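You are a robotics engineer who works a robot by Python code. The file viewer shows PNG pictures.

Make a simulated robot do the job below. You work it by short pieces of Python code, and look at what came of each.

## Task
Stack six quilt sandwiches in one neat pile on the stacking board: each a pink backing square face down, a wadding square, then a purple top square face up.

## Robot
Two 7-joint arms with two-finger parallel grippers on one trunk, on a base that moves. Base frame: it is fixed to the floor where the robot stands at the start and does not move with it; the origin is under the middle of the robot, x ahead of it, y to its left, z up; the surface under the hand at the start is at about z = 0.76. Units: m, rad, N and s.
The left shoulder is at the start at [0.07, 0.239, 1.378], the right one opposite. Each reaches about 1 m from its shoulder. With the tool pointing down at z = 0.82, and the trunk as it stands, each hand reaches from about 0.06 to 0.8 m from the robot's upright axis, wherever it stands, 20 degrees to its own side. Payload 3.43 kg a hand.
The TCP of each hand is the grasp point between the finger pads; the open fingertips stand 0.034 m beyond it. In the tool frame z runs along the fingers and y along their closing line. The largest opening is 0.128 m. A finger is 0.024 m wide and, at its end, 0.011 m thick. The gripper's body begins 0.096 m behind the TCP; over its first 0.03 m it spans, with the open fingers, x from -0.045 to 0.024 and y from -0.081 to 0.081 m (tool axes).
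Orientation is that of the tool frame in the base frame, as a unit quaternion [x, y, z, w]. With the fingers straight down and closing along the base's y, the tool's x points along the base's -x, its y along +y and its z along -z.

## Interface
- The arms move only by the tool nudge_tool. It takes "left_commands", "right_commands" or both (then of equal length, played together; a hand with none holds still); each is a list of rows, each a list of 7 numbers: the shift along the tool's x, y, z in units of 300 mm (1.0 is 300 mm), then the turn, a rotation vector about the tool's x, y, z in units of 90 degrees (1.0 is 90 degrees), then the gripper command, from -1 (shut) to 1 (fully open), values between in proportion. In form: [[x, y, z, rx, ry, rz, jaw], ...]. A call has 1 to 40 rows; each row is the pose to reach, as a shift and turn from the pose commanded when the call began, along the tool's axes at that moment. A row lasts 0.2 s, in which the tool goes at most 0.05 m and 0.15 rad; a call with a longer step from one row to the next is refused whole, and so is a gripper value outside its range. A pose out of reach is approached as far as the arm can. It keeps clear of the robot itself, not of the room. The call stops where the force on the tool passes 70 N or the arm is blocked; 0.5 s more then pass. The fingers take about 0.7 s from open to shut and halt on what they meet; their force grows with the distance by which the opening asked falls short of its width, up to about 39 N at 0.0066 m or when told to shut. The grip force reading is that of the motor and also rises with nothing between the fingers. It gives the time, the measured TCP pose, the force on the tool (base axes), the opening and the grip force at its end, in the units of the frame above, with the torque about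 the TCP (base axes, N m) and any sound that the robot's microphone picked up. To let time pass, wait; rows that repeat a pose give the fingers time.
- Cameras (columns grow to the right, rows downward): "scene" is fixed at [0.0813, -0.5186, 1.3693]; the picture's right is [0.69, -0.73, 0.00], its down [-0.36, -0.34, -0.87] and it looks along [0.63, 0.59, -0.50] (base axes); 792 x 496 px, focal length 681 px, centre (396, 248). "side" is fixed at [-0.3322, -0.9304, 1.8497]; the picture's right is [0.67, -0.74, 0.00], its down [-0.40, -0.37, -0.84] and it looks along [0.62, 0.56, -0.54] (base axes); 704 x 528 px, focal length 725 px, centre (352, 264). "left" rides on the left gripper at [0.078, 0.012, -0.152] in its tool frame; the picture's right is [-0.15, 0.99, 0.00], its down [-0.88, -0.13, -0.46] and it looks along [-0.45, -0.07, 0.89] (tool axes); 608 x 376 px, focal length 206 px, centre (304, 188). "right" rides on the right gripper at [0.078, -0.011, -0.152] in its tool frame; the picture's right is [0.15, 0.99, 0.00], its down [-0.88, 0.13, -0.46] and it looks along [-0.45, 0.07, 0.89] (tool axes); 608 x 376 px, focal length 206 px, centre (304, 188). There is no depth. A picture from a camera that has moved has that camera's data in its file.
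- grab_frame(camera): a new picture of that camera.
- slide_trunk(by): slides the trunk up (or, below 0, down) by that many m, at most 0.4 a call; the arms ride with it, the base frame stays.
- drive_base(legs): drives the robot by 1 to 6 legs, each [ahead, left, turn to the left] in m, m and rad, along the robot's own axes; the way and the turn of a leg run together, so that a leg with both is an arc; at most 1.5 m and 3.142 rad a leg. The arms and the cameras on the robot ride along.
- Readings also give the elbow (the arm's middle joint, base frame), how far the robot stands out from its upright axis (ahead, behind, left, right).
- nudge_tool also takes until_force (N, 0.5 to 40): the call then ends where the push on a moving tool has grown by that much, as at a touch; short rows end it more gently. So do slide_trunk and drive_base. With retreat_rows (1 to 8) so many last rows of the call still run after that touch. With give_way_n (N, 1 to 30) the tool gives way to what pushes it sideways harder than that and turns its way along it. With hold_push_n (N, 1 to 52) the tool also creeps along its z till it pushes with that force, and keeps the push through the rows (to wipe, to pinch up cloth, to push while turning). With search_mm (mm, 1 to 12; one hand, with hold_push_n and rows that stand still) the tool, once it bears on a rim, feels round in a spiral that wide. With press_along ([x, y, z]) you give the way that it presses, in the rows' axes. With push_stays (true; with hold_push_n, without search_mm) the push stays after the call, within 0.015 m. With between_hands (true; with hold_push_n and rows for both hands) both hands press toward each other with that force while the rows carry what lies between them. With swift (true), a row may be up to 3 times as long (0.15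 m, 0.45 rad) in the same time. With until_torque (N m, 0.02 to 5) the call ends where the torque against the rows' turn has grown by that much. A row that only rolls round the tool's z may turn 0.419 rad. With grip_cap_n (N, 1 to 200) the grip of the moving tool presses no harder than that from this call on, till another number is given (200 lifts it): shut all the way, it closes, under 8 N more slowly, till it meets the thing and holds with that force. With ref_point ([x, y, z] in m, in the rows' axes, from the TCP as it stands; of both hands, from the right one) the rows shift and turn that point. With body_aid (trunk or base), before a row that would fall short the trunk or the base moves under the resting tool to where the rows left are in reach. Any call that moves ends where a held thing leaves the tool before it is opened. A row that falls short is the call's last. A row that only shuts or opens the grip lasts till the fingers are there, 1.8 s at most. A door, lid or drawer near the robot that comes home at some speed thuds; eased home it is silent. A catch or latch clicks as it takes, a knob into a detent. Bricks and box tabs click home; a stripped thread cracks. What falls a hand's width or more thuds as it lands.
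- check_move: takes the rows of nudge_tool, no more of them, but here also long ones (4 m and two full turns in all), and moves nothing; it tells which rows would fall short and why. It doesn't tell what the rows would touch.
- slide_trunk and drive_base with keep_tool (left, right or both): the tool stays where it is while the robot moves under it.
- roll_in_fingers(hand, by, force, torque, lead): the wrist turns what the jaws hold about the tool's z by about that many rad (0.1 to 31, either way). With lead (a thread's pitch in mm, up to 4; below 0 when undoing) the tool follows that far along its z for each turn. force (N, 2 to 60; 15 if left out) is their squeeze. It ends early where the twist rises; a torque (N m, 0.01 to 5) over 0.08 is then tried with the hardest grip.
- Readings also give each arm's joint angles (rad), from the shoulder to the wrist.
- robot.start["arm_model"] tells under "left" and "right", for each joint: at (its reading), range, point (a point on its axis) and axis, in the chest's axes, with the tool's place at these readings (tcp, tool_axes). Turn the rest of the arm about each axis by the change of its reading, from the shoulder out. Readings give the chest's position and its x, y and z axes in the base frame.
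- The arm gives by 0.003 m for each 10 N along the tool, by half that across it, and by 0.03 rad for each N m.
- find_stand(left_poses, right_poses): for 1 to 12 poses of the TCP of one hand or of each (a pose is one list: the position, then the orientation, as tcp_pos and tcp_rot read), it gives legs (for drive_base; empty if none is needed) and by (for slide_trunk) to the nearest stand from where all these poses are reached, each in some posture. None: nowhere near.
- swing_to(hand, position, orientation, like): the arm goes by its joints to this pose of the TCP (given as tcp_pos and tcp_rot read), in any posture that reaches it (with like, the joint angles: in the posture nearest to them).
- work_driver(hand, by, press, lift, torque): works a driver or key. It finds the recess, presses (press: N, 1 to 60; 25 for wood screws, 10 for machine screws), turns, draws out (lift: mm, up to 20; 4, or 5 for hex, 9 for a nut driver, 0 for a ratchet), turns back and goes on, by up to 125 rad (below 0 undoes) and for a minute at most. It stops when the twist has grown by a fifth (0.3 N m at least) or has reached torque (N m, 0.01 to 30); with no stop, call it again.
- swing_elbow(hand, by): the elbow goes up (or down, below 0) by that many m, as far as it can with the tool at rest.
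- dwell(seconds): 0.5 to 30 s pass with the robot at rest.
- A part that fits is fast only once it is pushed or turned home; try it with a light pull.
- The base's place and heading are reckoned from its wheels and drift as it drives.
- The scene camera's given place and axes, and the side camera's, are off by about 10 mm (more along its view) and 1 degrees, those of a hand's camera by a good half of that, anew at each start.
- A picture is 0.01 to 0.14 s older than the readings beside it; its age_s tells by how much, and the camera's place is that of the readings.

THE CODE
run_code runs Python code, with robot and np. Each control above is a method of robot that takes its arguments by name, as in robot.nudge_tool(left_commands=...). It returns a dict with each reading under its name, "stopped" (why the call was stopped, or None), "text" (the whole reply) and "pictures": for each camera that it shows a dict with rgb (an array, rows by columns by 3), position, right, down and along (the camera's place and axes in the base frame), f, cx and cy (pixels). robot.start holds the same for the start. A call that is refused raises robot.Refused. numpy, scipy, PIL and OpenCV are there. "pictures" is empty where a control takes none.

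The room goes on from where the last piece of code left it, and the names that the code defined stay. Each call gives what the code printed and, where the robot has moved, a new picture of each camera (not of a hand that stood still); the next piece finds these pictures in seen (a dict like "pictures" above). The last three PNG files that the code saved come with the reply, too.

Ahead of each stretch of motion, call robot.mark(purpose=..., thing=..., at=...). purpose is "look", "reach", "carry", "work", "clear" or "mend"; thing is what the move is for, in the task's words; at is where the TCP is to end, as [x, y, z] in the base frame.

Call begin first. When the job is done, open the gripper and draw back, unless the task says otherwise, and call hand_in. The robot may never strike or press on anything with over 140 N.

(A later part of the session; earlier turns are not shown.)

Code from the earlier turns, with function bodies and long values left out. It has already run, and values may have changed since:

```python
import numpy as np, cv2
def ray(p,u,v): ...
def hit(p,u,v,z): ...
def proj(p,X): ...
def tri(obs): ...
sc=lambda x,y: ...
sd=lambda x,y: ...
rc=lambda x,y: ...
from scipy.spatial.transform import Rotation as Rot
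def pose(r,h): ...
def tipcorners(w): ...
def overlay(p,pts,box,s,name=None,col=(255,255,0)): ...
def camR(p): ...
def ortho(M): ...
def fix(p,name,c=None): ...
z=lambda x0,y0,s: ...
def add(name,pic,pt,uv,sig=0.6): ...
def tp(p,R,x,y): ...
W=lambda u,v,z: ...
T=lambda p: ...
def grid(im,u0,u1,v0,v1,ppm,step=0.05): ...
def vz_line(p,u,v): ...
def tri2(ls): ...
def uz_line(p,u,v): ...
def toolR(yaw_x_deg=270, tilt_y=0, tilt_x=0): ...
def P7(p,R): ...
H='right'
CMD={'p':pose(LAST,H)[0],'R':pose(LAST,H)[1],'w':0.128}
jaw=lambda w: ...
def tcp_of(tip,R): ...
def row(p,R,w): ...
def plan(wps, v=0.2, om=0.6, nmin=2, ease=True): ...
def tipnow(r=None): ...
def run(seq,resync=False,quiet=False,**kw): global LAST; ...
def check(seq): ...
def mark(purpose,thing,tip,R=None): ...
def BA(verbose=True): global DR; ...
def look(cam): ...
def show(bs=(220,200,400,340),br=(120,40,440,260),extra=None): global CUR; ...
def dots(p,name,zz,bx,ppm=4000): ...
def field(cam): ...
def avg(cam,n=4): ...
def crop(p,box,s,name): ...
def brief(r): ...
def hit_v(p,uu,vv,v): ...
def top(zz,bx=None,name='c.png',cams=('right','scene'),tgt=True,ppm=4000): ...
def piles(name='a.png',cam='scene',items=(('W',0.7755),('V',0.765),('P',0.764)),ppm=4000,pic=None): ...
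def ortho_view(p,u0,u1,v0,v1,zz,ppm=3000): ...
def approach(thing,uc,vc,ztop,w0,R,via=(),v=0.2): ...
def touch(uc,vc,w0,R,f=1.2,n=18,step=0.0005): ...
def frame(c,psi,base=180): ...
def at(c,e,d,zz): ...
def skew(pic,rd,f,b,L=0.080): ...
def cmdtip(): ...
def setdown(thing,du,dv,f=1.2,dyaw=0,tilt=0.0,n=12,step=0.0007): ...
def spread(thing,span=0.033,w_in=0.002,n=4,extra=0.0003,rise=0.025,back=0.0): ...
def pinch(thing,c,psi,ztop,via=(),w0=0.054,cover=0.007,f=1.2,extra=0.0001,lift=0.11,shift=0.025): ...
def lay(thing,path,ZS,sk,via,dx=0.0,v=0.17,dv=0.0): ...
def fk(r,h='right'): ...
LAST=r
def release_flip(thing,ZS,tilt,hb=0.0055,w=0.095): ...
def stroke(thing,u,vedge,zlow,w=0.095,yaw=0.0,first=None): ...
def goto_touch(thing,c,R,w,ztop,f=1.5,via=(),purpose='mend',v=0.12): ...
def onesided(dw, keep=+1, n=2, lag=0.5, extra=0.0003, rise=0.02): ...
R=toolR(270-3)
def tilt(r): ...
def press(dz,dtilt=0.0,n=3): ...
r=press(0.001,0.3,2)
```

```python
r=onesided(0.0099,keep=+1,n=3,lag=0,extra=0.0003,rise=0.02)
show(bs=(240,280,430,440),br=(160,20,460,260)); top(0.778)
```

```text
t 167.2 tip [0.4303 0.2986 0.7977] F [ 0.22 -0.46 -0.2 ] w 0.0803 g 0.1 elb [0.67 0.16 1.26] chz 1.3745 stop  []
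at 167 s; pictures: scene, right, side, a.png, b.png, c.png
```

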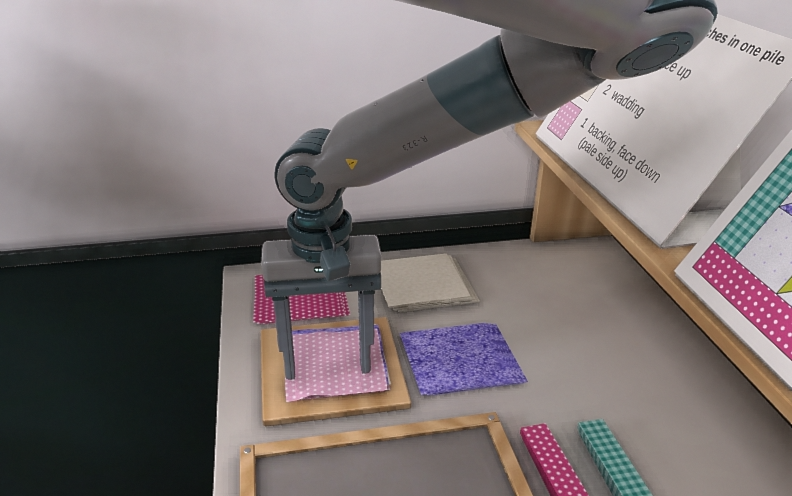

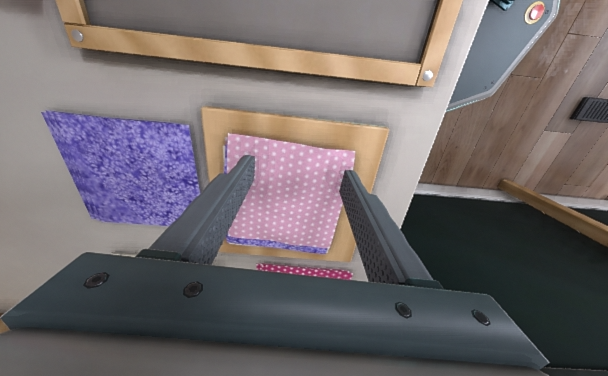

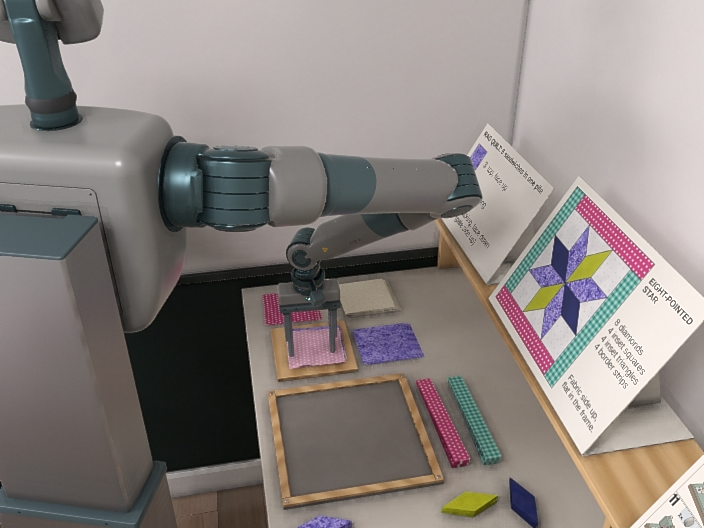

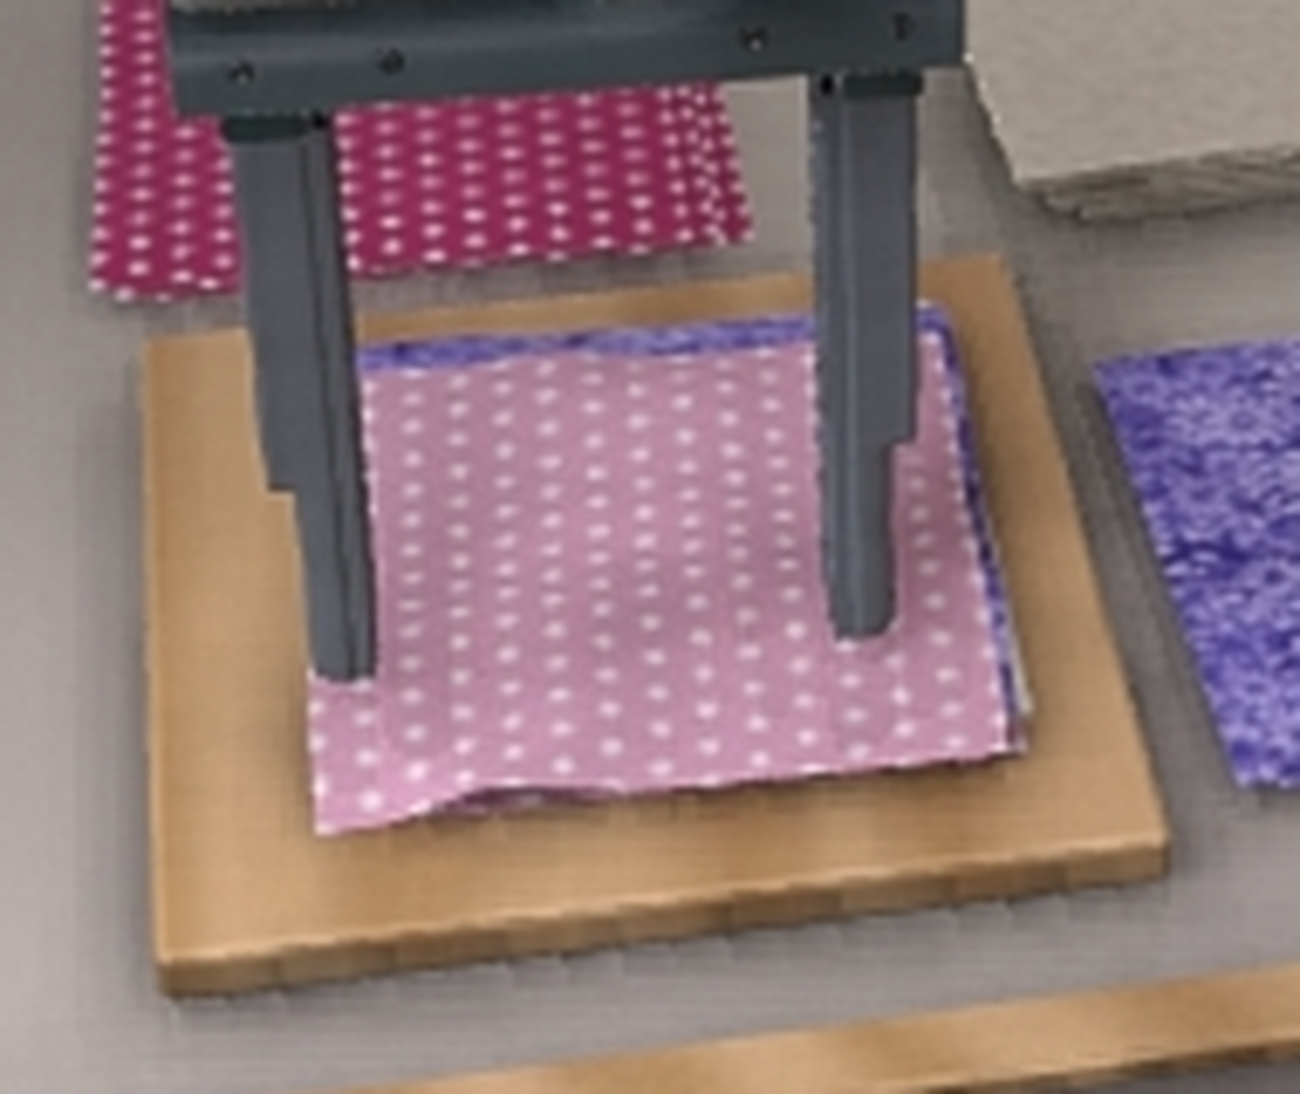

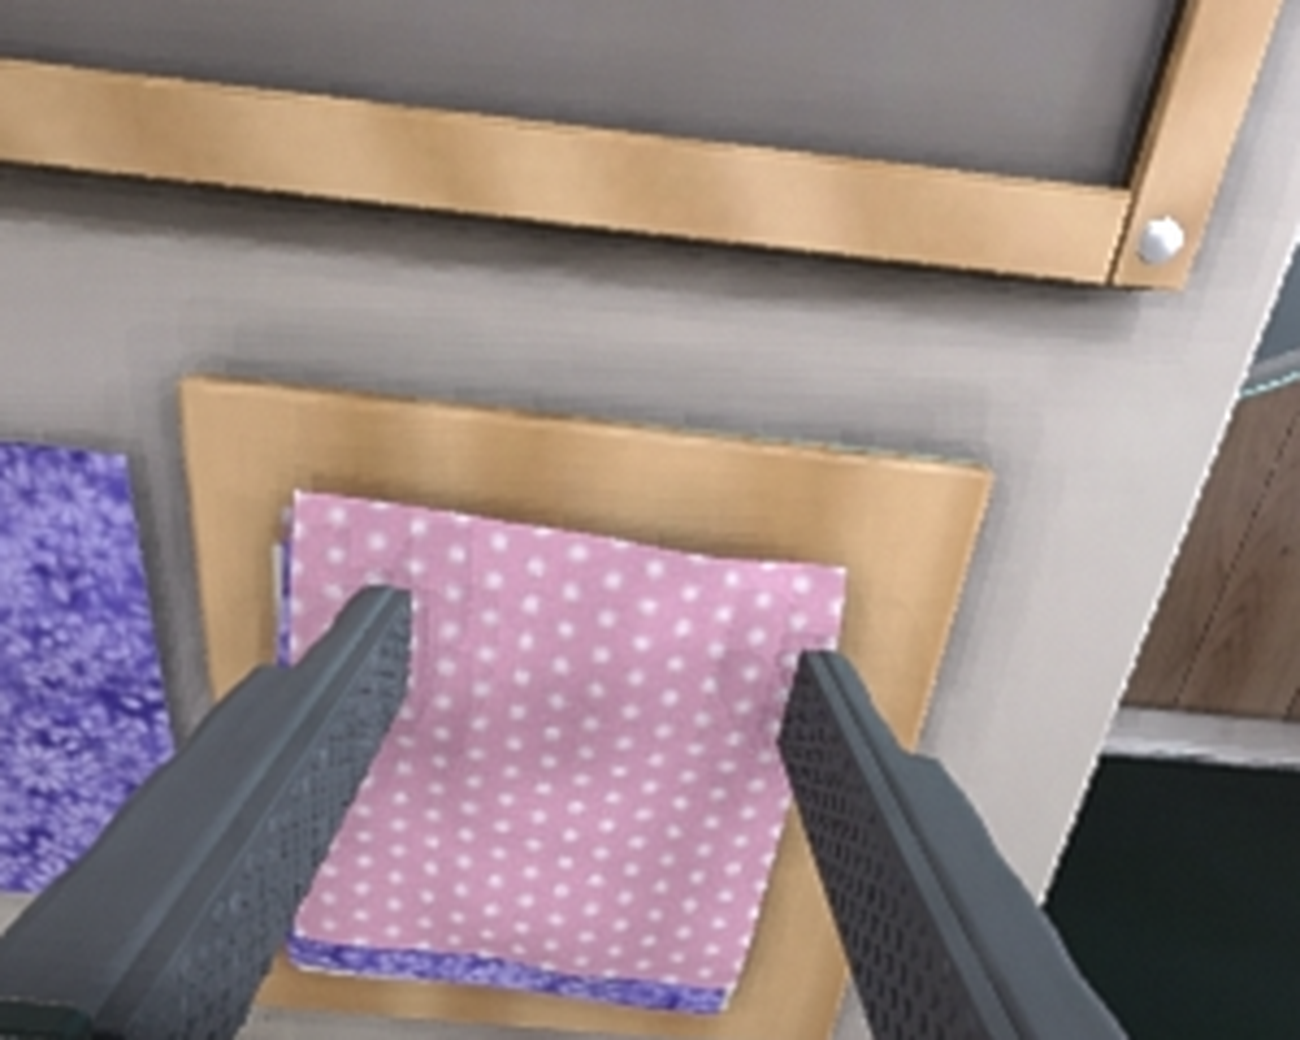

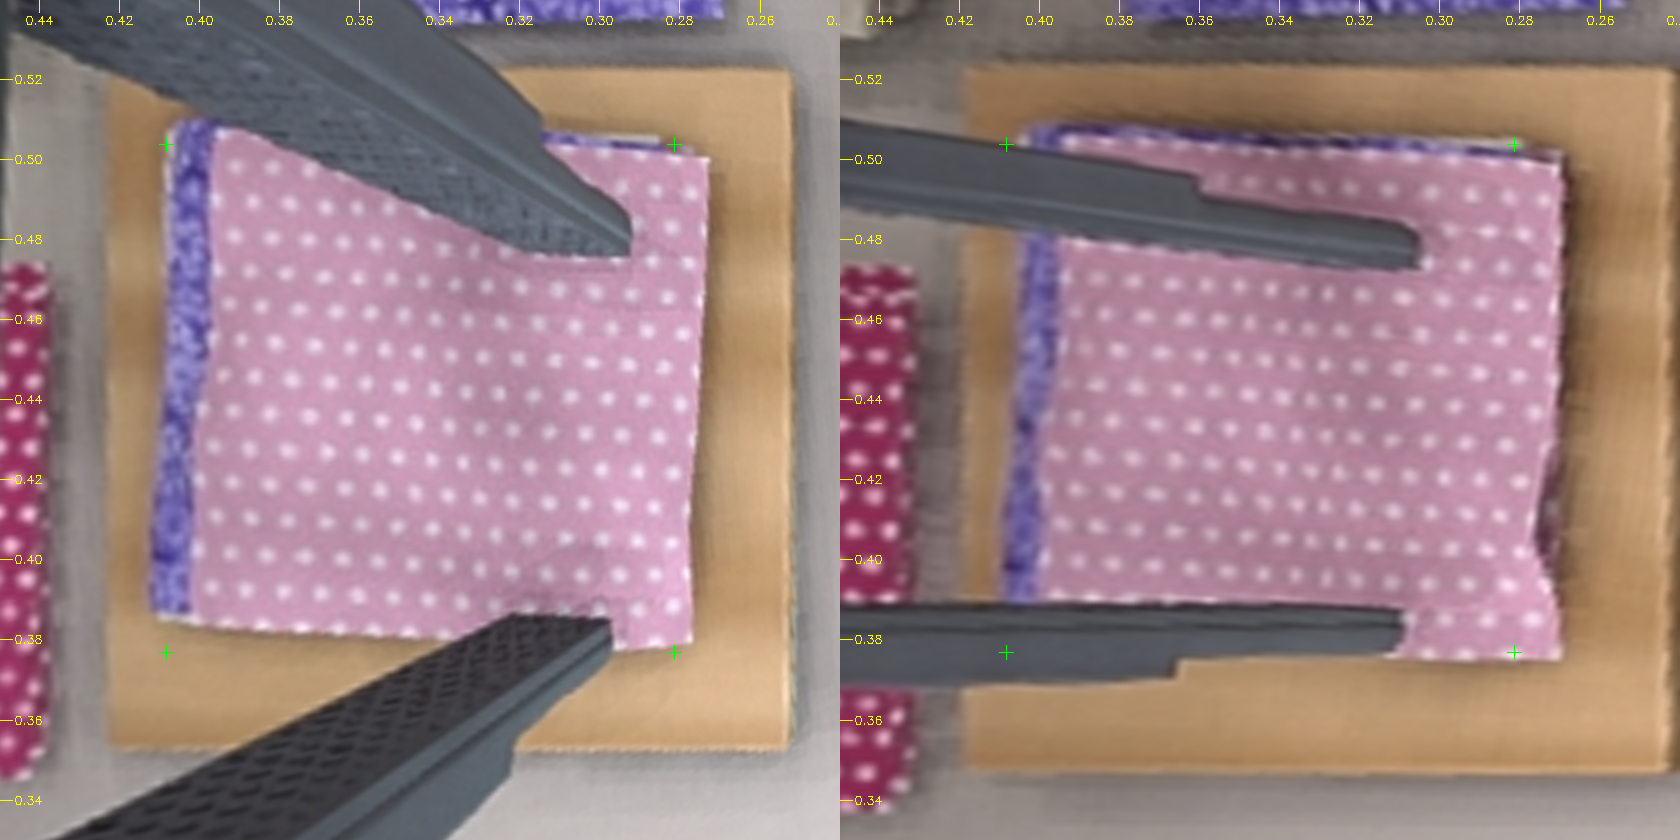

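```python
UC,VC,PSI=0.4445,0.342,-2.6
CMD['p'],CMD['R']=pose(LAST,H)
R=toolR(180+PSI,tilt_x=1.7); w=0.036
c=(0.4455,0.405-w/2)
mark('mend','pink backing square',(c[0],c[1],0.778),R)
seq=plan([((0.438,0.345,0.806),toolR(225),0.055),((c[0],c[1],0.797),toolR(185,tilt_x=1),w),((c[0],c[1],0.783),R,w)],v=0.15)
print(check(seq)); r=run(seq); print(tilt(r))
show(bs=(240,280,430,440),br=(160,40,460,260)); top(0.778)
```

```text
every row is in reach
t 170.8 tip [0.445  0.3867 0.7825] F [ 0.22 -0.46 -0.5 ] w 0.0364 g 0.0 elb [0.65 0.17 1.21] chz 1.3744 stop  []
(np.float64(1.74), np.float64(-0.1))
at 171 s; pictures: scene, right, side, a.png, b.png, c.png
```

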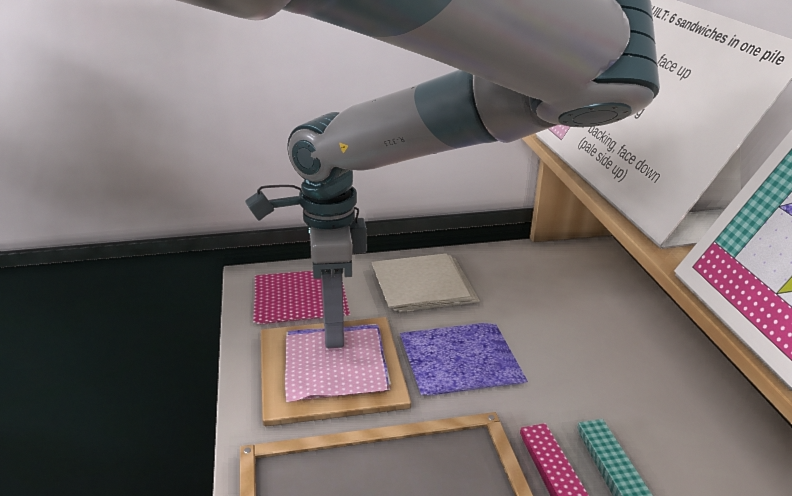

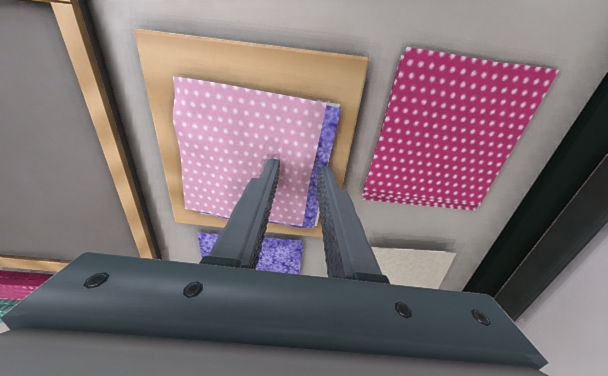

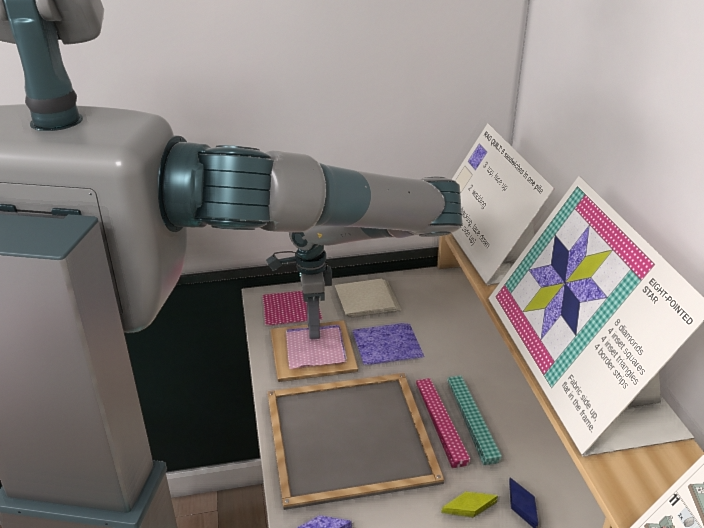

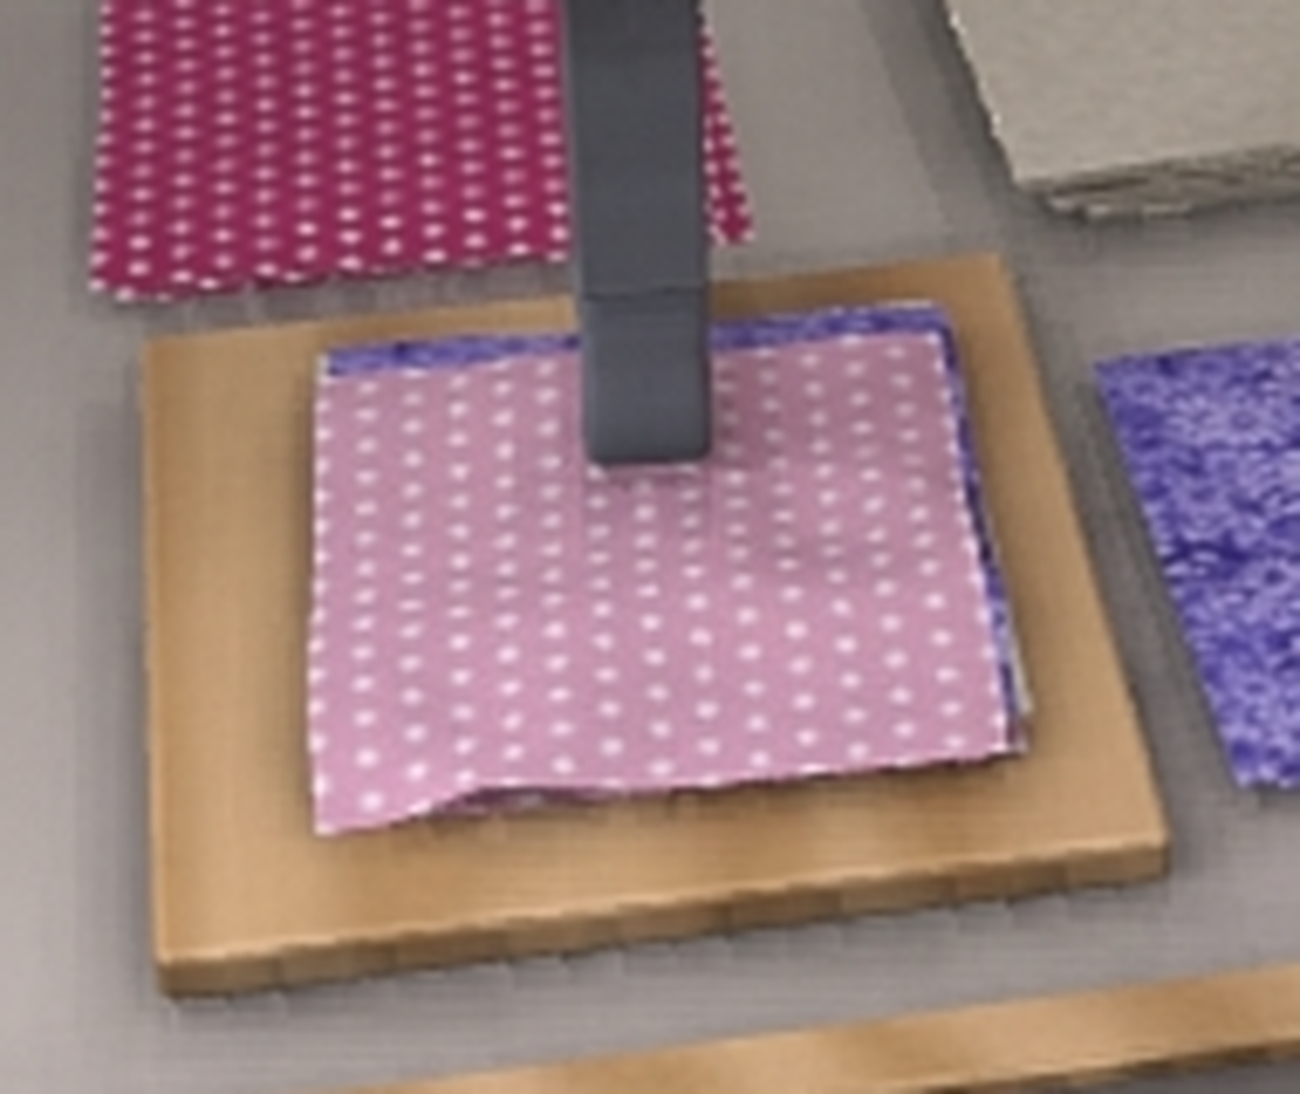

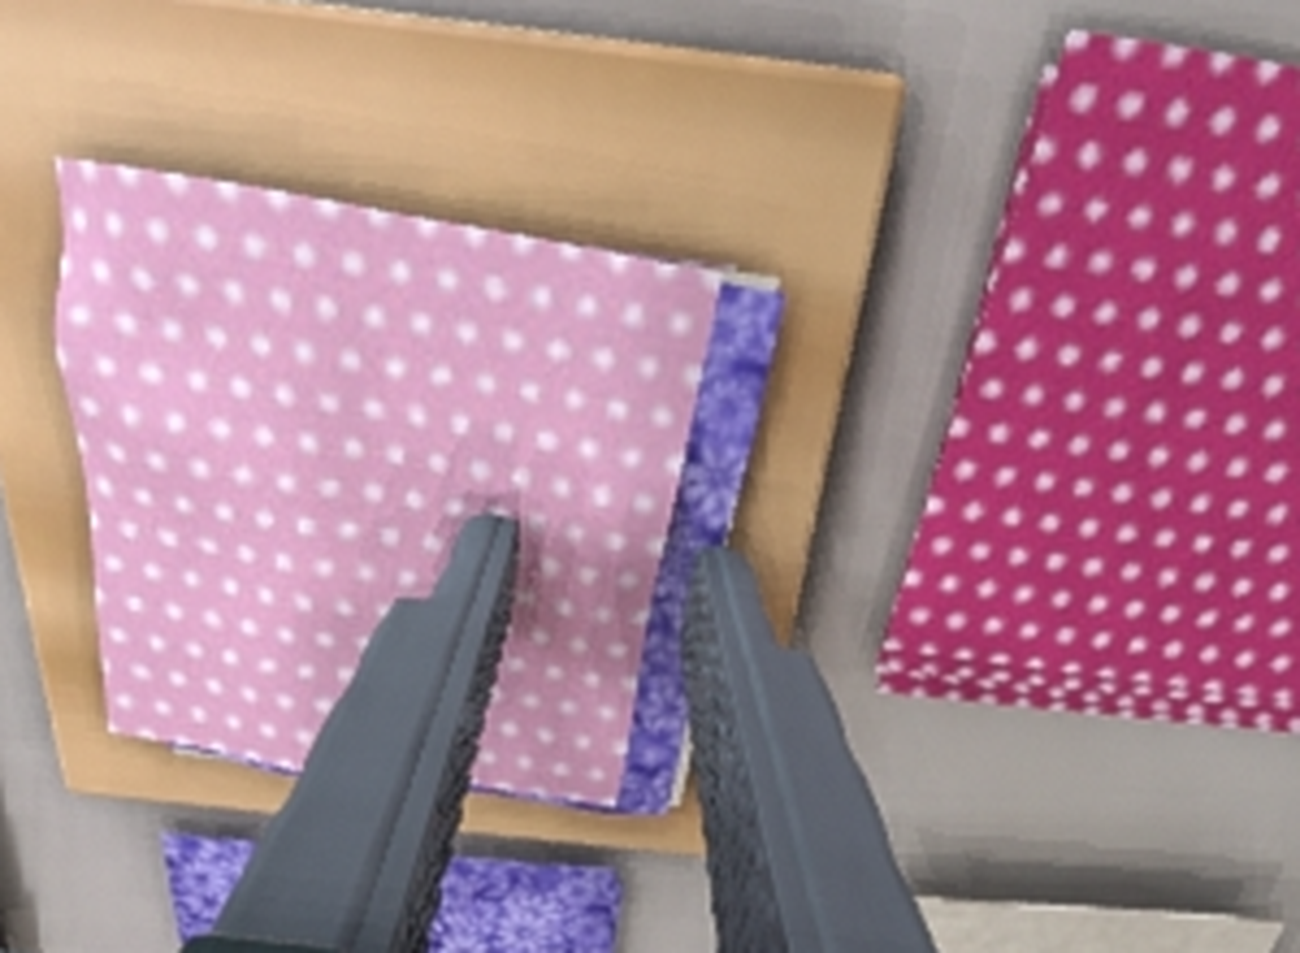

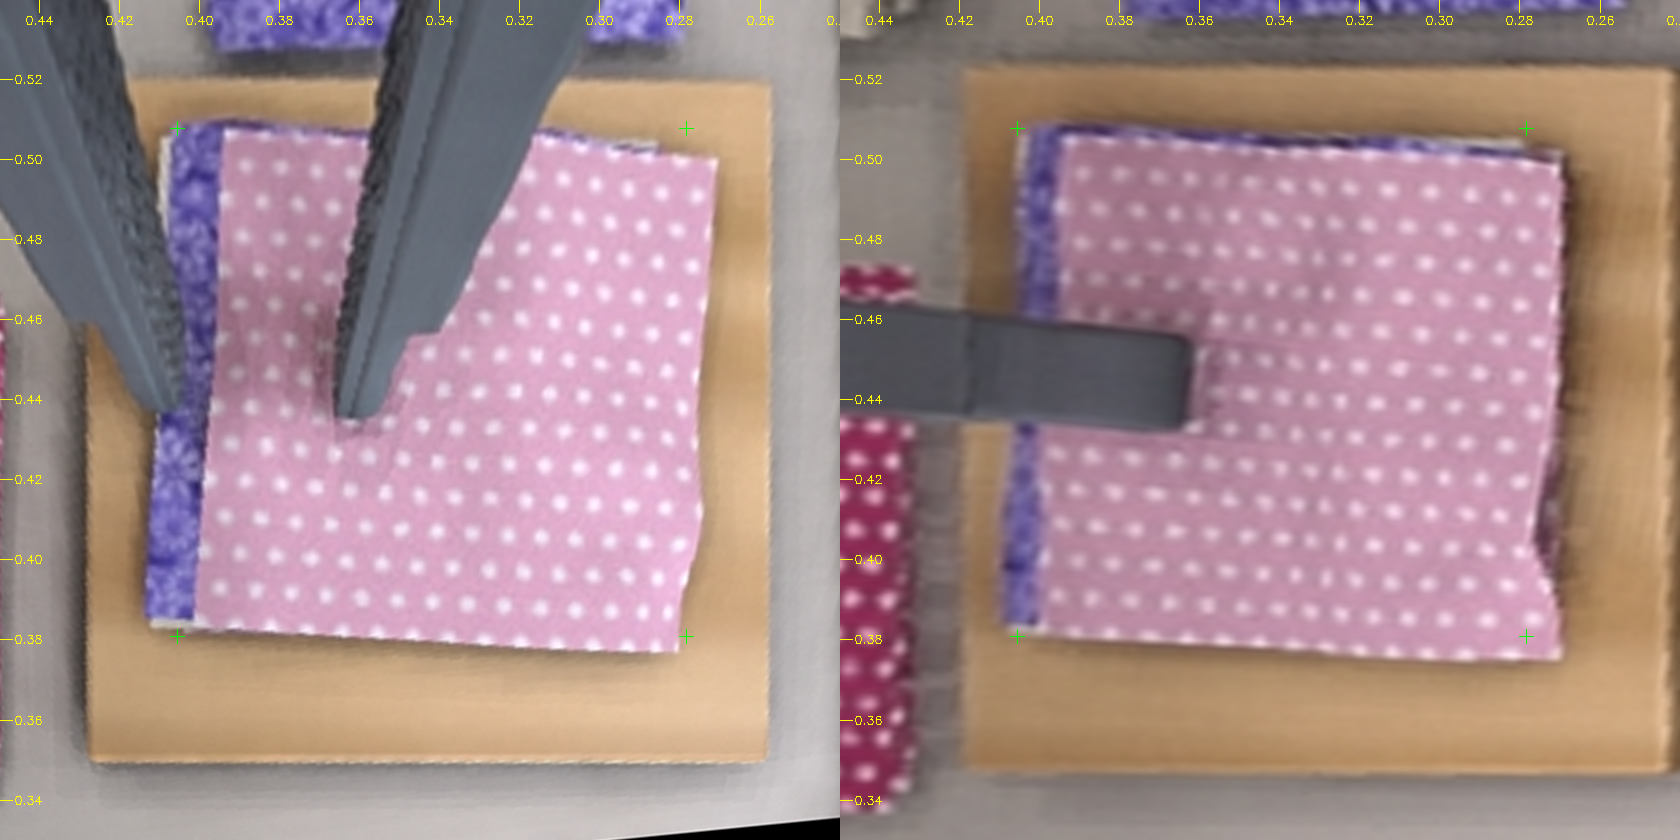

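```python
t0=cmdtip(); Q=CMD['R']
r=run([(tcp_of(t0+[0,0,-dz],Q),Q,CMD['w']) for dz in (0.003,0.005,0.006,0.0068,0.0068,0.0068)])
Rm=pose(r,H)[1]; print('tilt',tilt(r),'tool F',(Rm.T@np.array(r['right_force'])).round(2),'tool torque',(Rm.T@np.array(r['right_torque'])).round(3)); print(r['text'][-900:])
```

```text
t 172.1 tip [0.4462 0.3853 0.7774] F [-0.16 -0.62  3.1 ] w 0.0364 g 0.1 elb [0.65 0.17 1.21] chz 1.3745 stop  []
tilt (np.float64(1.63), np.float64(-0.14)) tool F [ 0.14 -0.72 -3.08] tool torque [0.063 0.013 0.01 ]
left_mean force: [-0.03, -0.27, 0.17]
left_torque: [-0.03, 0.0, -0.01]
left_width: 0.1283
left_gripper_force: 0.1
left_joint angles: [0.443, 0.745, -0.595, 2.227, 0.963, -1.998, 0.949]
left_elbow: [-0.0548, 0.5289, 1.0877]
right_tcp_pos: [0.5888, 0.0419, 0.8114]
right_tcp_rot: [0.339, 0.941, -0.013, -0.006]
right_force: [-0.5, -0.4, 3.1]
right_mean force: [-0.55, -0.25, 3.42]
right_torque: [-0.04, 0.05, -0.01]
right_width: 0.0364
right_gripper_force: 0.1
right_joint angles: [1.063, 0.756, -1.778, 1.77, -2.061, 1.145, -0.695]
right_elbow: [0.6213, -0.2513, 1.2081]
right joints allow a turn about the tool's z of: [4.538, -2.618]
trunk travel left (down, up): [-0.855, 0.085]
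robot x, y, heading: [0.0427, -0.0272, 0.593]
stands out: [0.569, 0.299, 0.601, 0.588]
chest position: [0.0418, -0.0273, 1.3745]
chest axes: [[0.8291, 0.5591, -0.0029], [-0.5591, 0.8291, -0.0002], [0.0023, 0.0018, 1.0]]
at 172 s; pictures: scene, right, side
```

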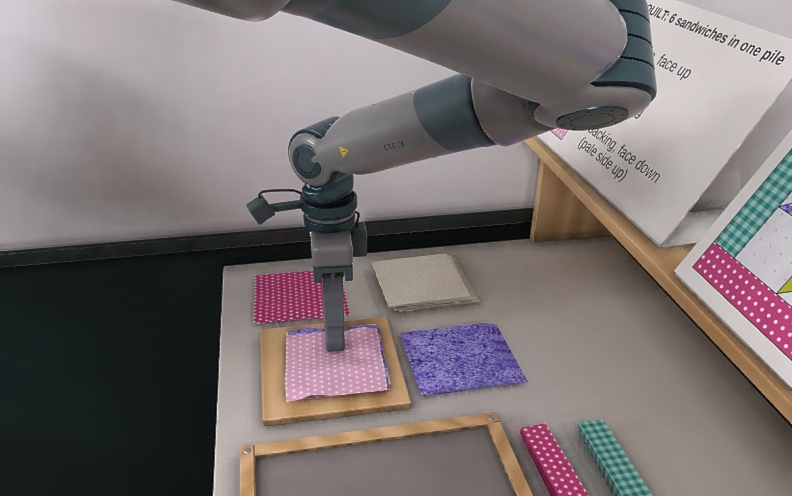

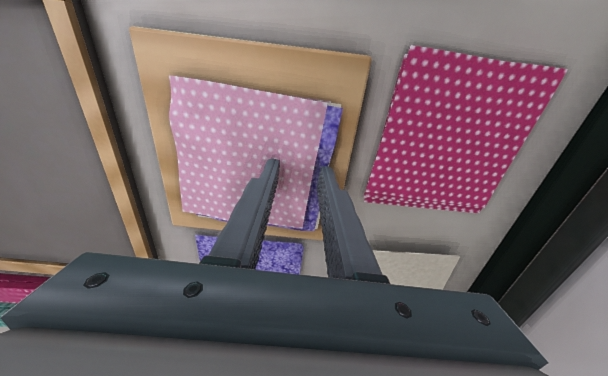

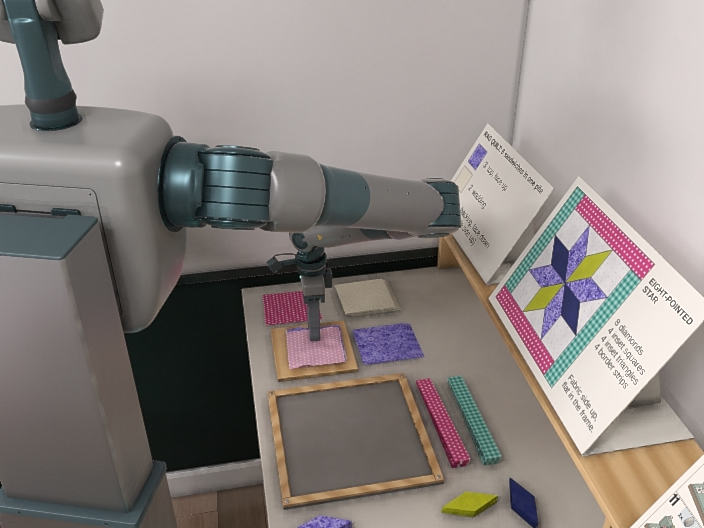

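```python
g=robot.grab_frame(camera='right'); print(list(g.keys())); print(g['text'][:600])
ts=[]
for i in range(2):
    d=robot.dwell(seconds=0.5); Rm=pose(d,H)[1]; print((Rm.T@np.array(d['right_force'])).round(2),(Rm.T@np.array(d['right_torque'])).round(3),[k for k in d if 'mean' in k])
show(bs=(240,280,430,440),br=(230,100,390,220))
```

```text
['stopped', 'text', 'taken', 'pictures']
taken
[ 0.99 -0.69 -4.88] [0.064 0.    0.04 ] ['left_mean force', 'right_mean force']
[ 0.11 -0.46 -4.09] [ 0.027  0.016 -0.02 ] ['left_mean force', 'right_mean force']
at 173 s; pictures: scene, side, a.png, b.png
```

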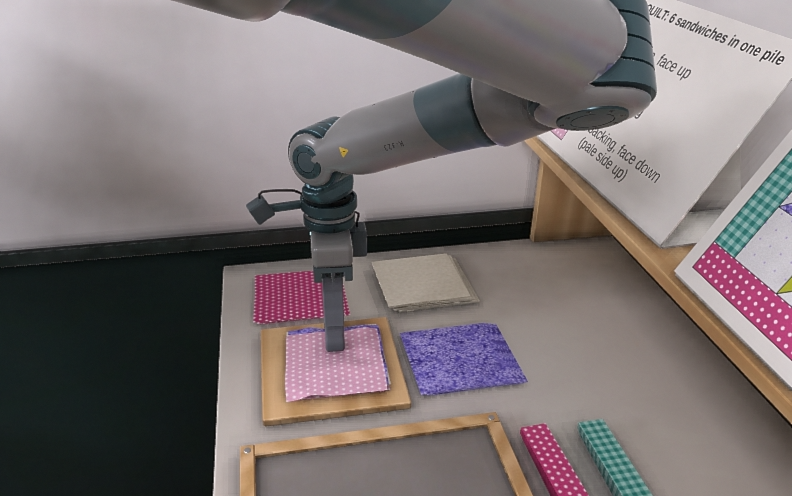

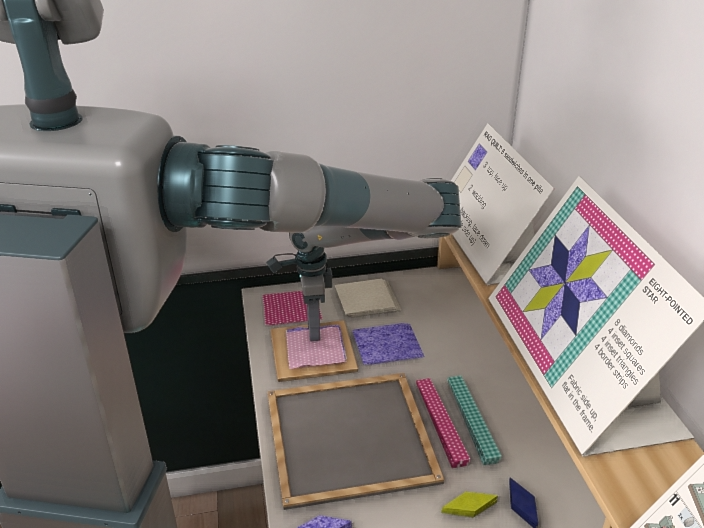

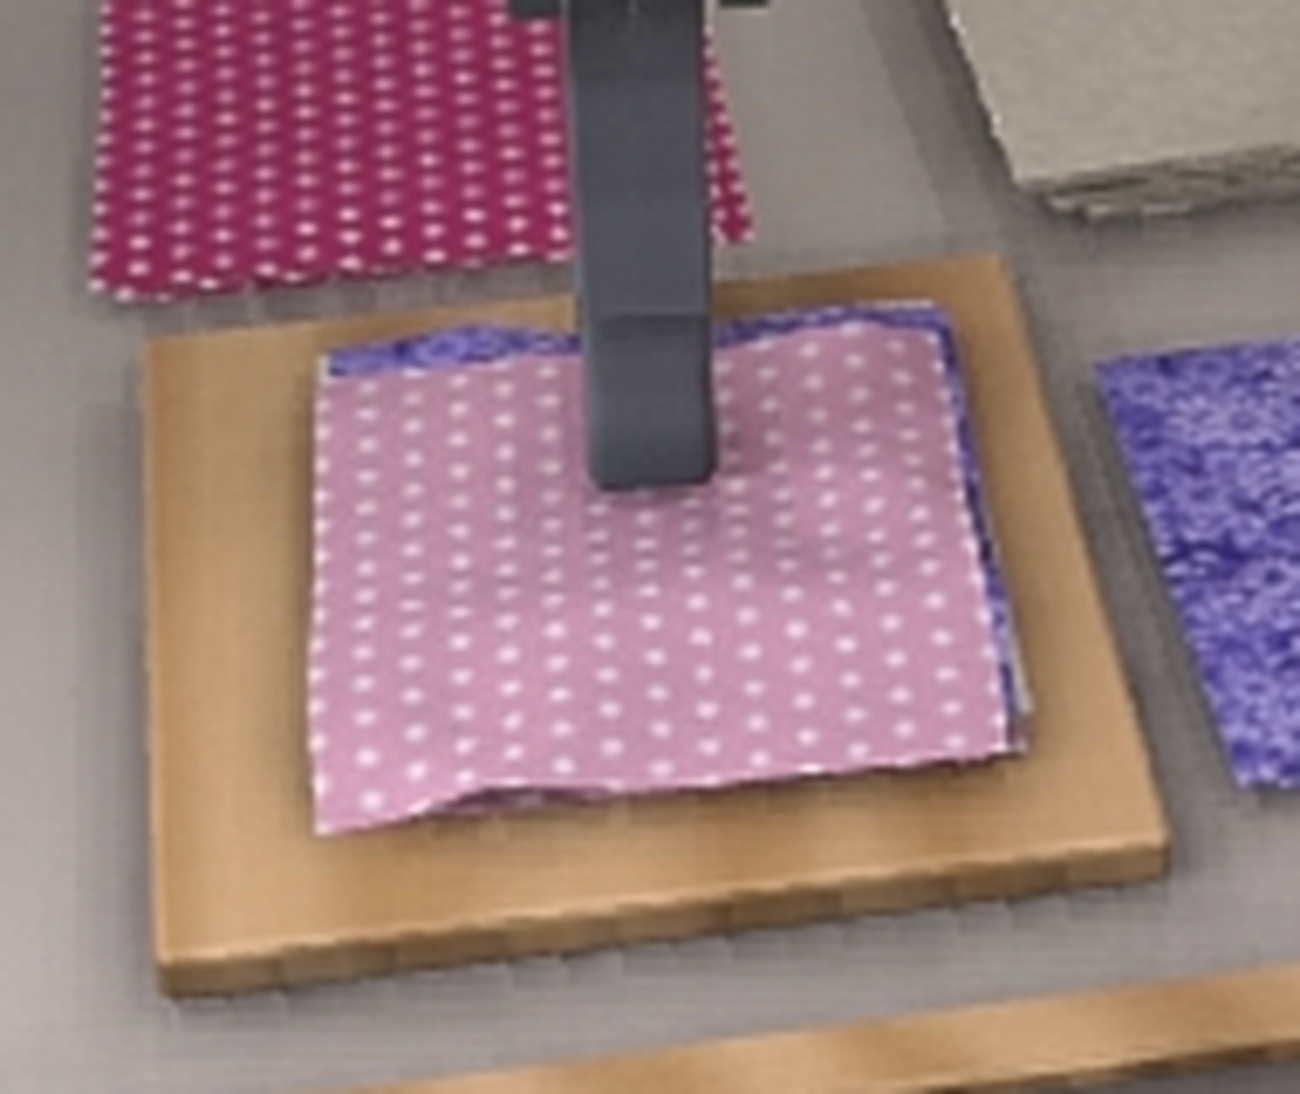

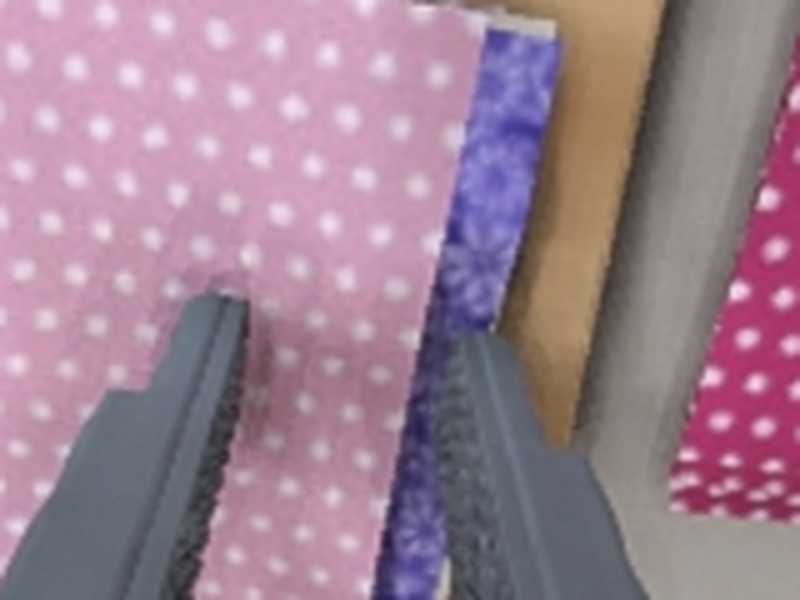

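```python
t0=cmdtip(); Q=CMD['R']@Rot.from_euler('x',0.65,degrees=True).as_matrix(); w0=CMD['w']
mark('mend','pink backing square',t0+[0,0,0.025],Q)
seq=[(tcp_of(t0+[0,0,dz],Q),Q,w) for dz,w in ((0.0003,w0),(0.0003,w0),(0.0003,w0-0.0036),(0.0003,w0-0.0072),(0.0003,w0-0.0072),(0.008,w0-0.0072),(0.028,w0-0.0072))]
r=run(seq); print(tilt(r))
show(bs=(240,280,430,440),br=(160,40,460,260)); top(0.778)
```

```text
t 175.4 tip [0.4461 0.3866 0.8028] F [-0.24 -0.18  0.5 ] w 0.0284 g 0.1 elb [0.65 0.17 1.22] chz 1.3744 stop  []
(np.float64(2.29), np.float64(-0.27))
at 175 s; pictures: scene, right, side, a.png, b.png, c.png
```

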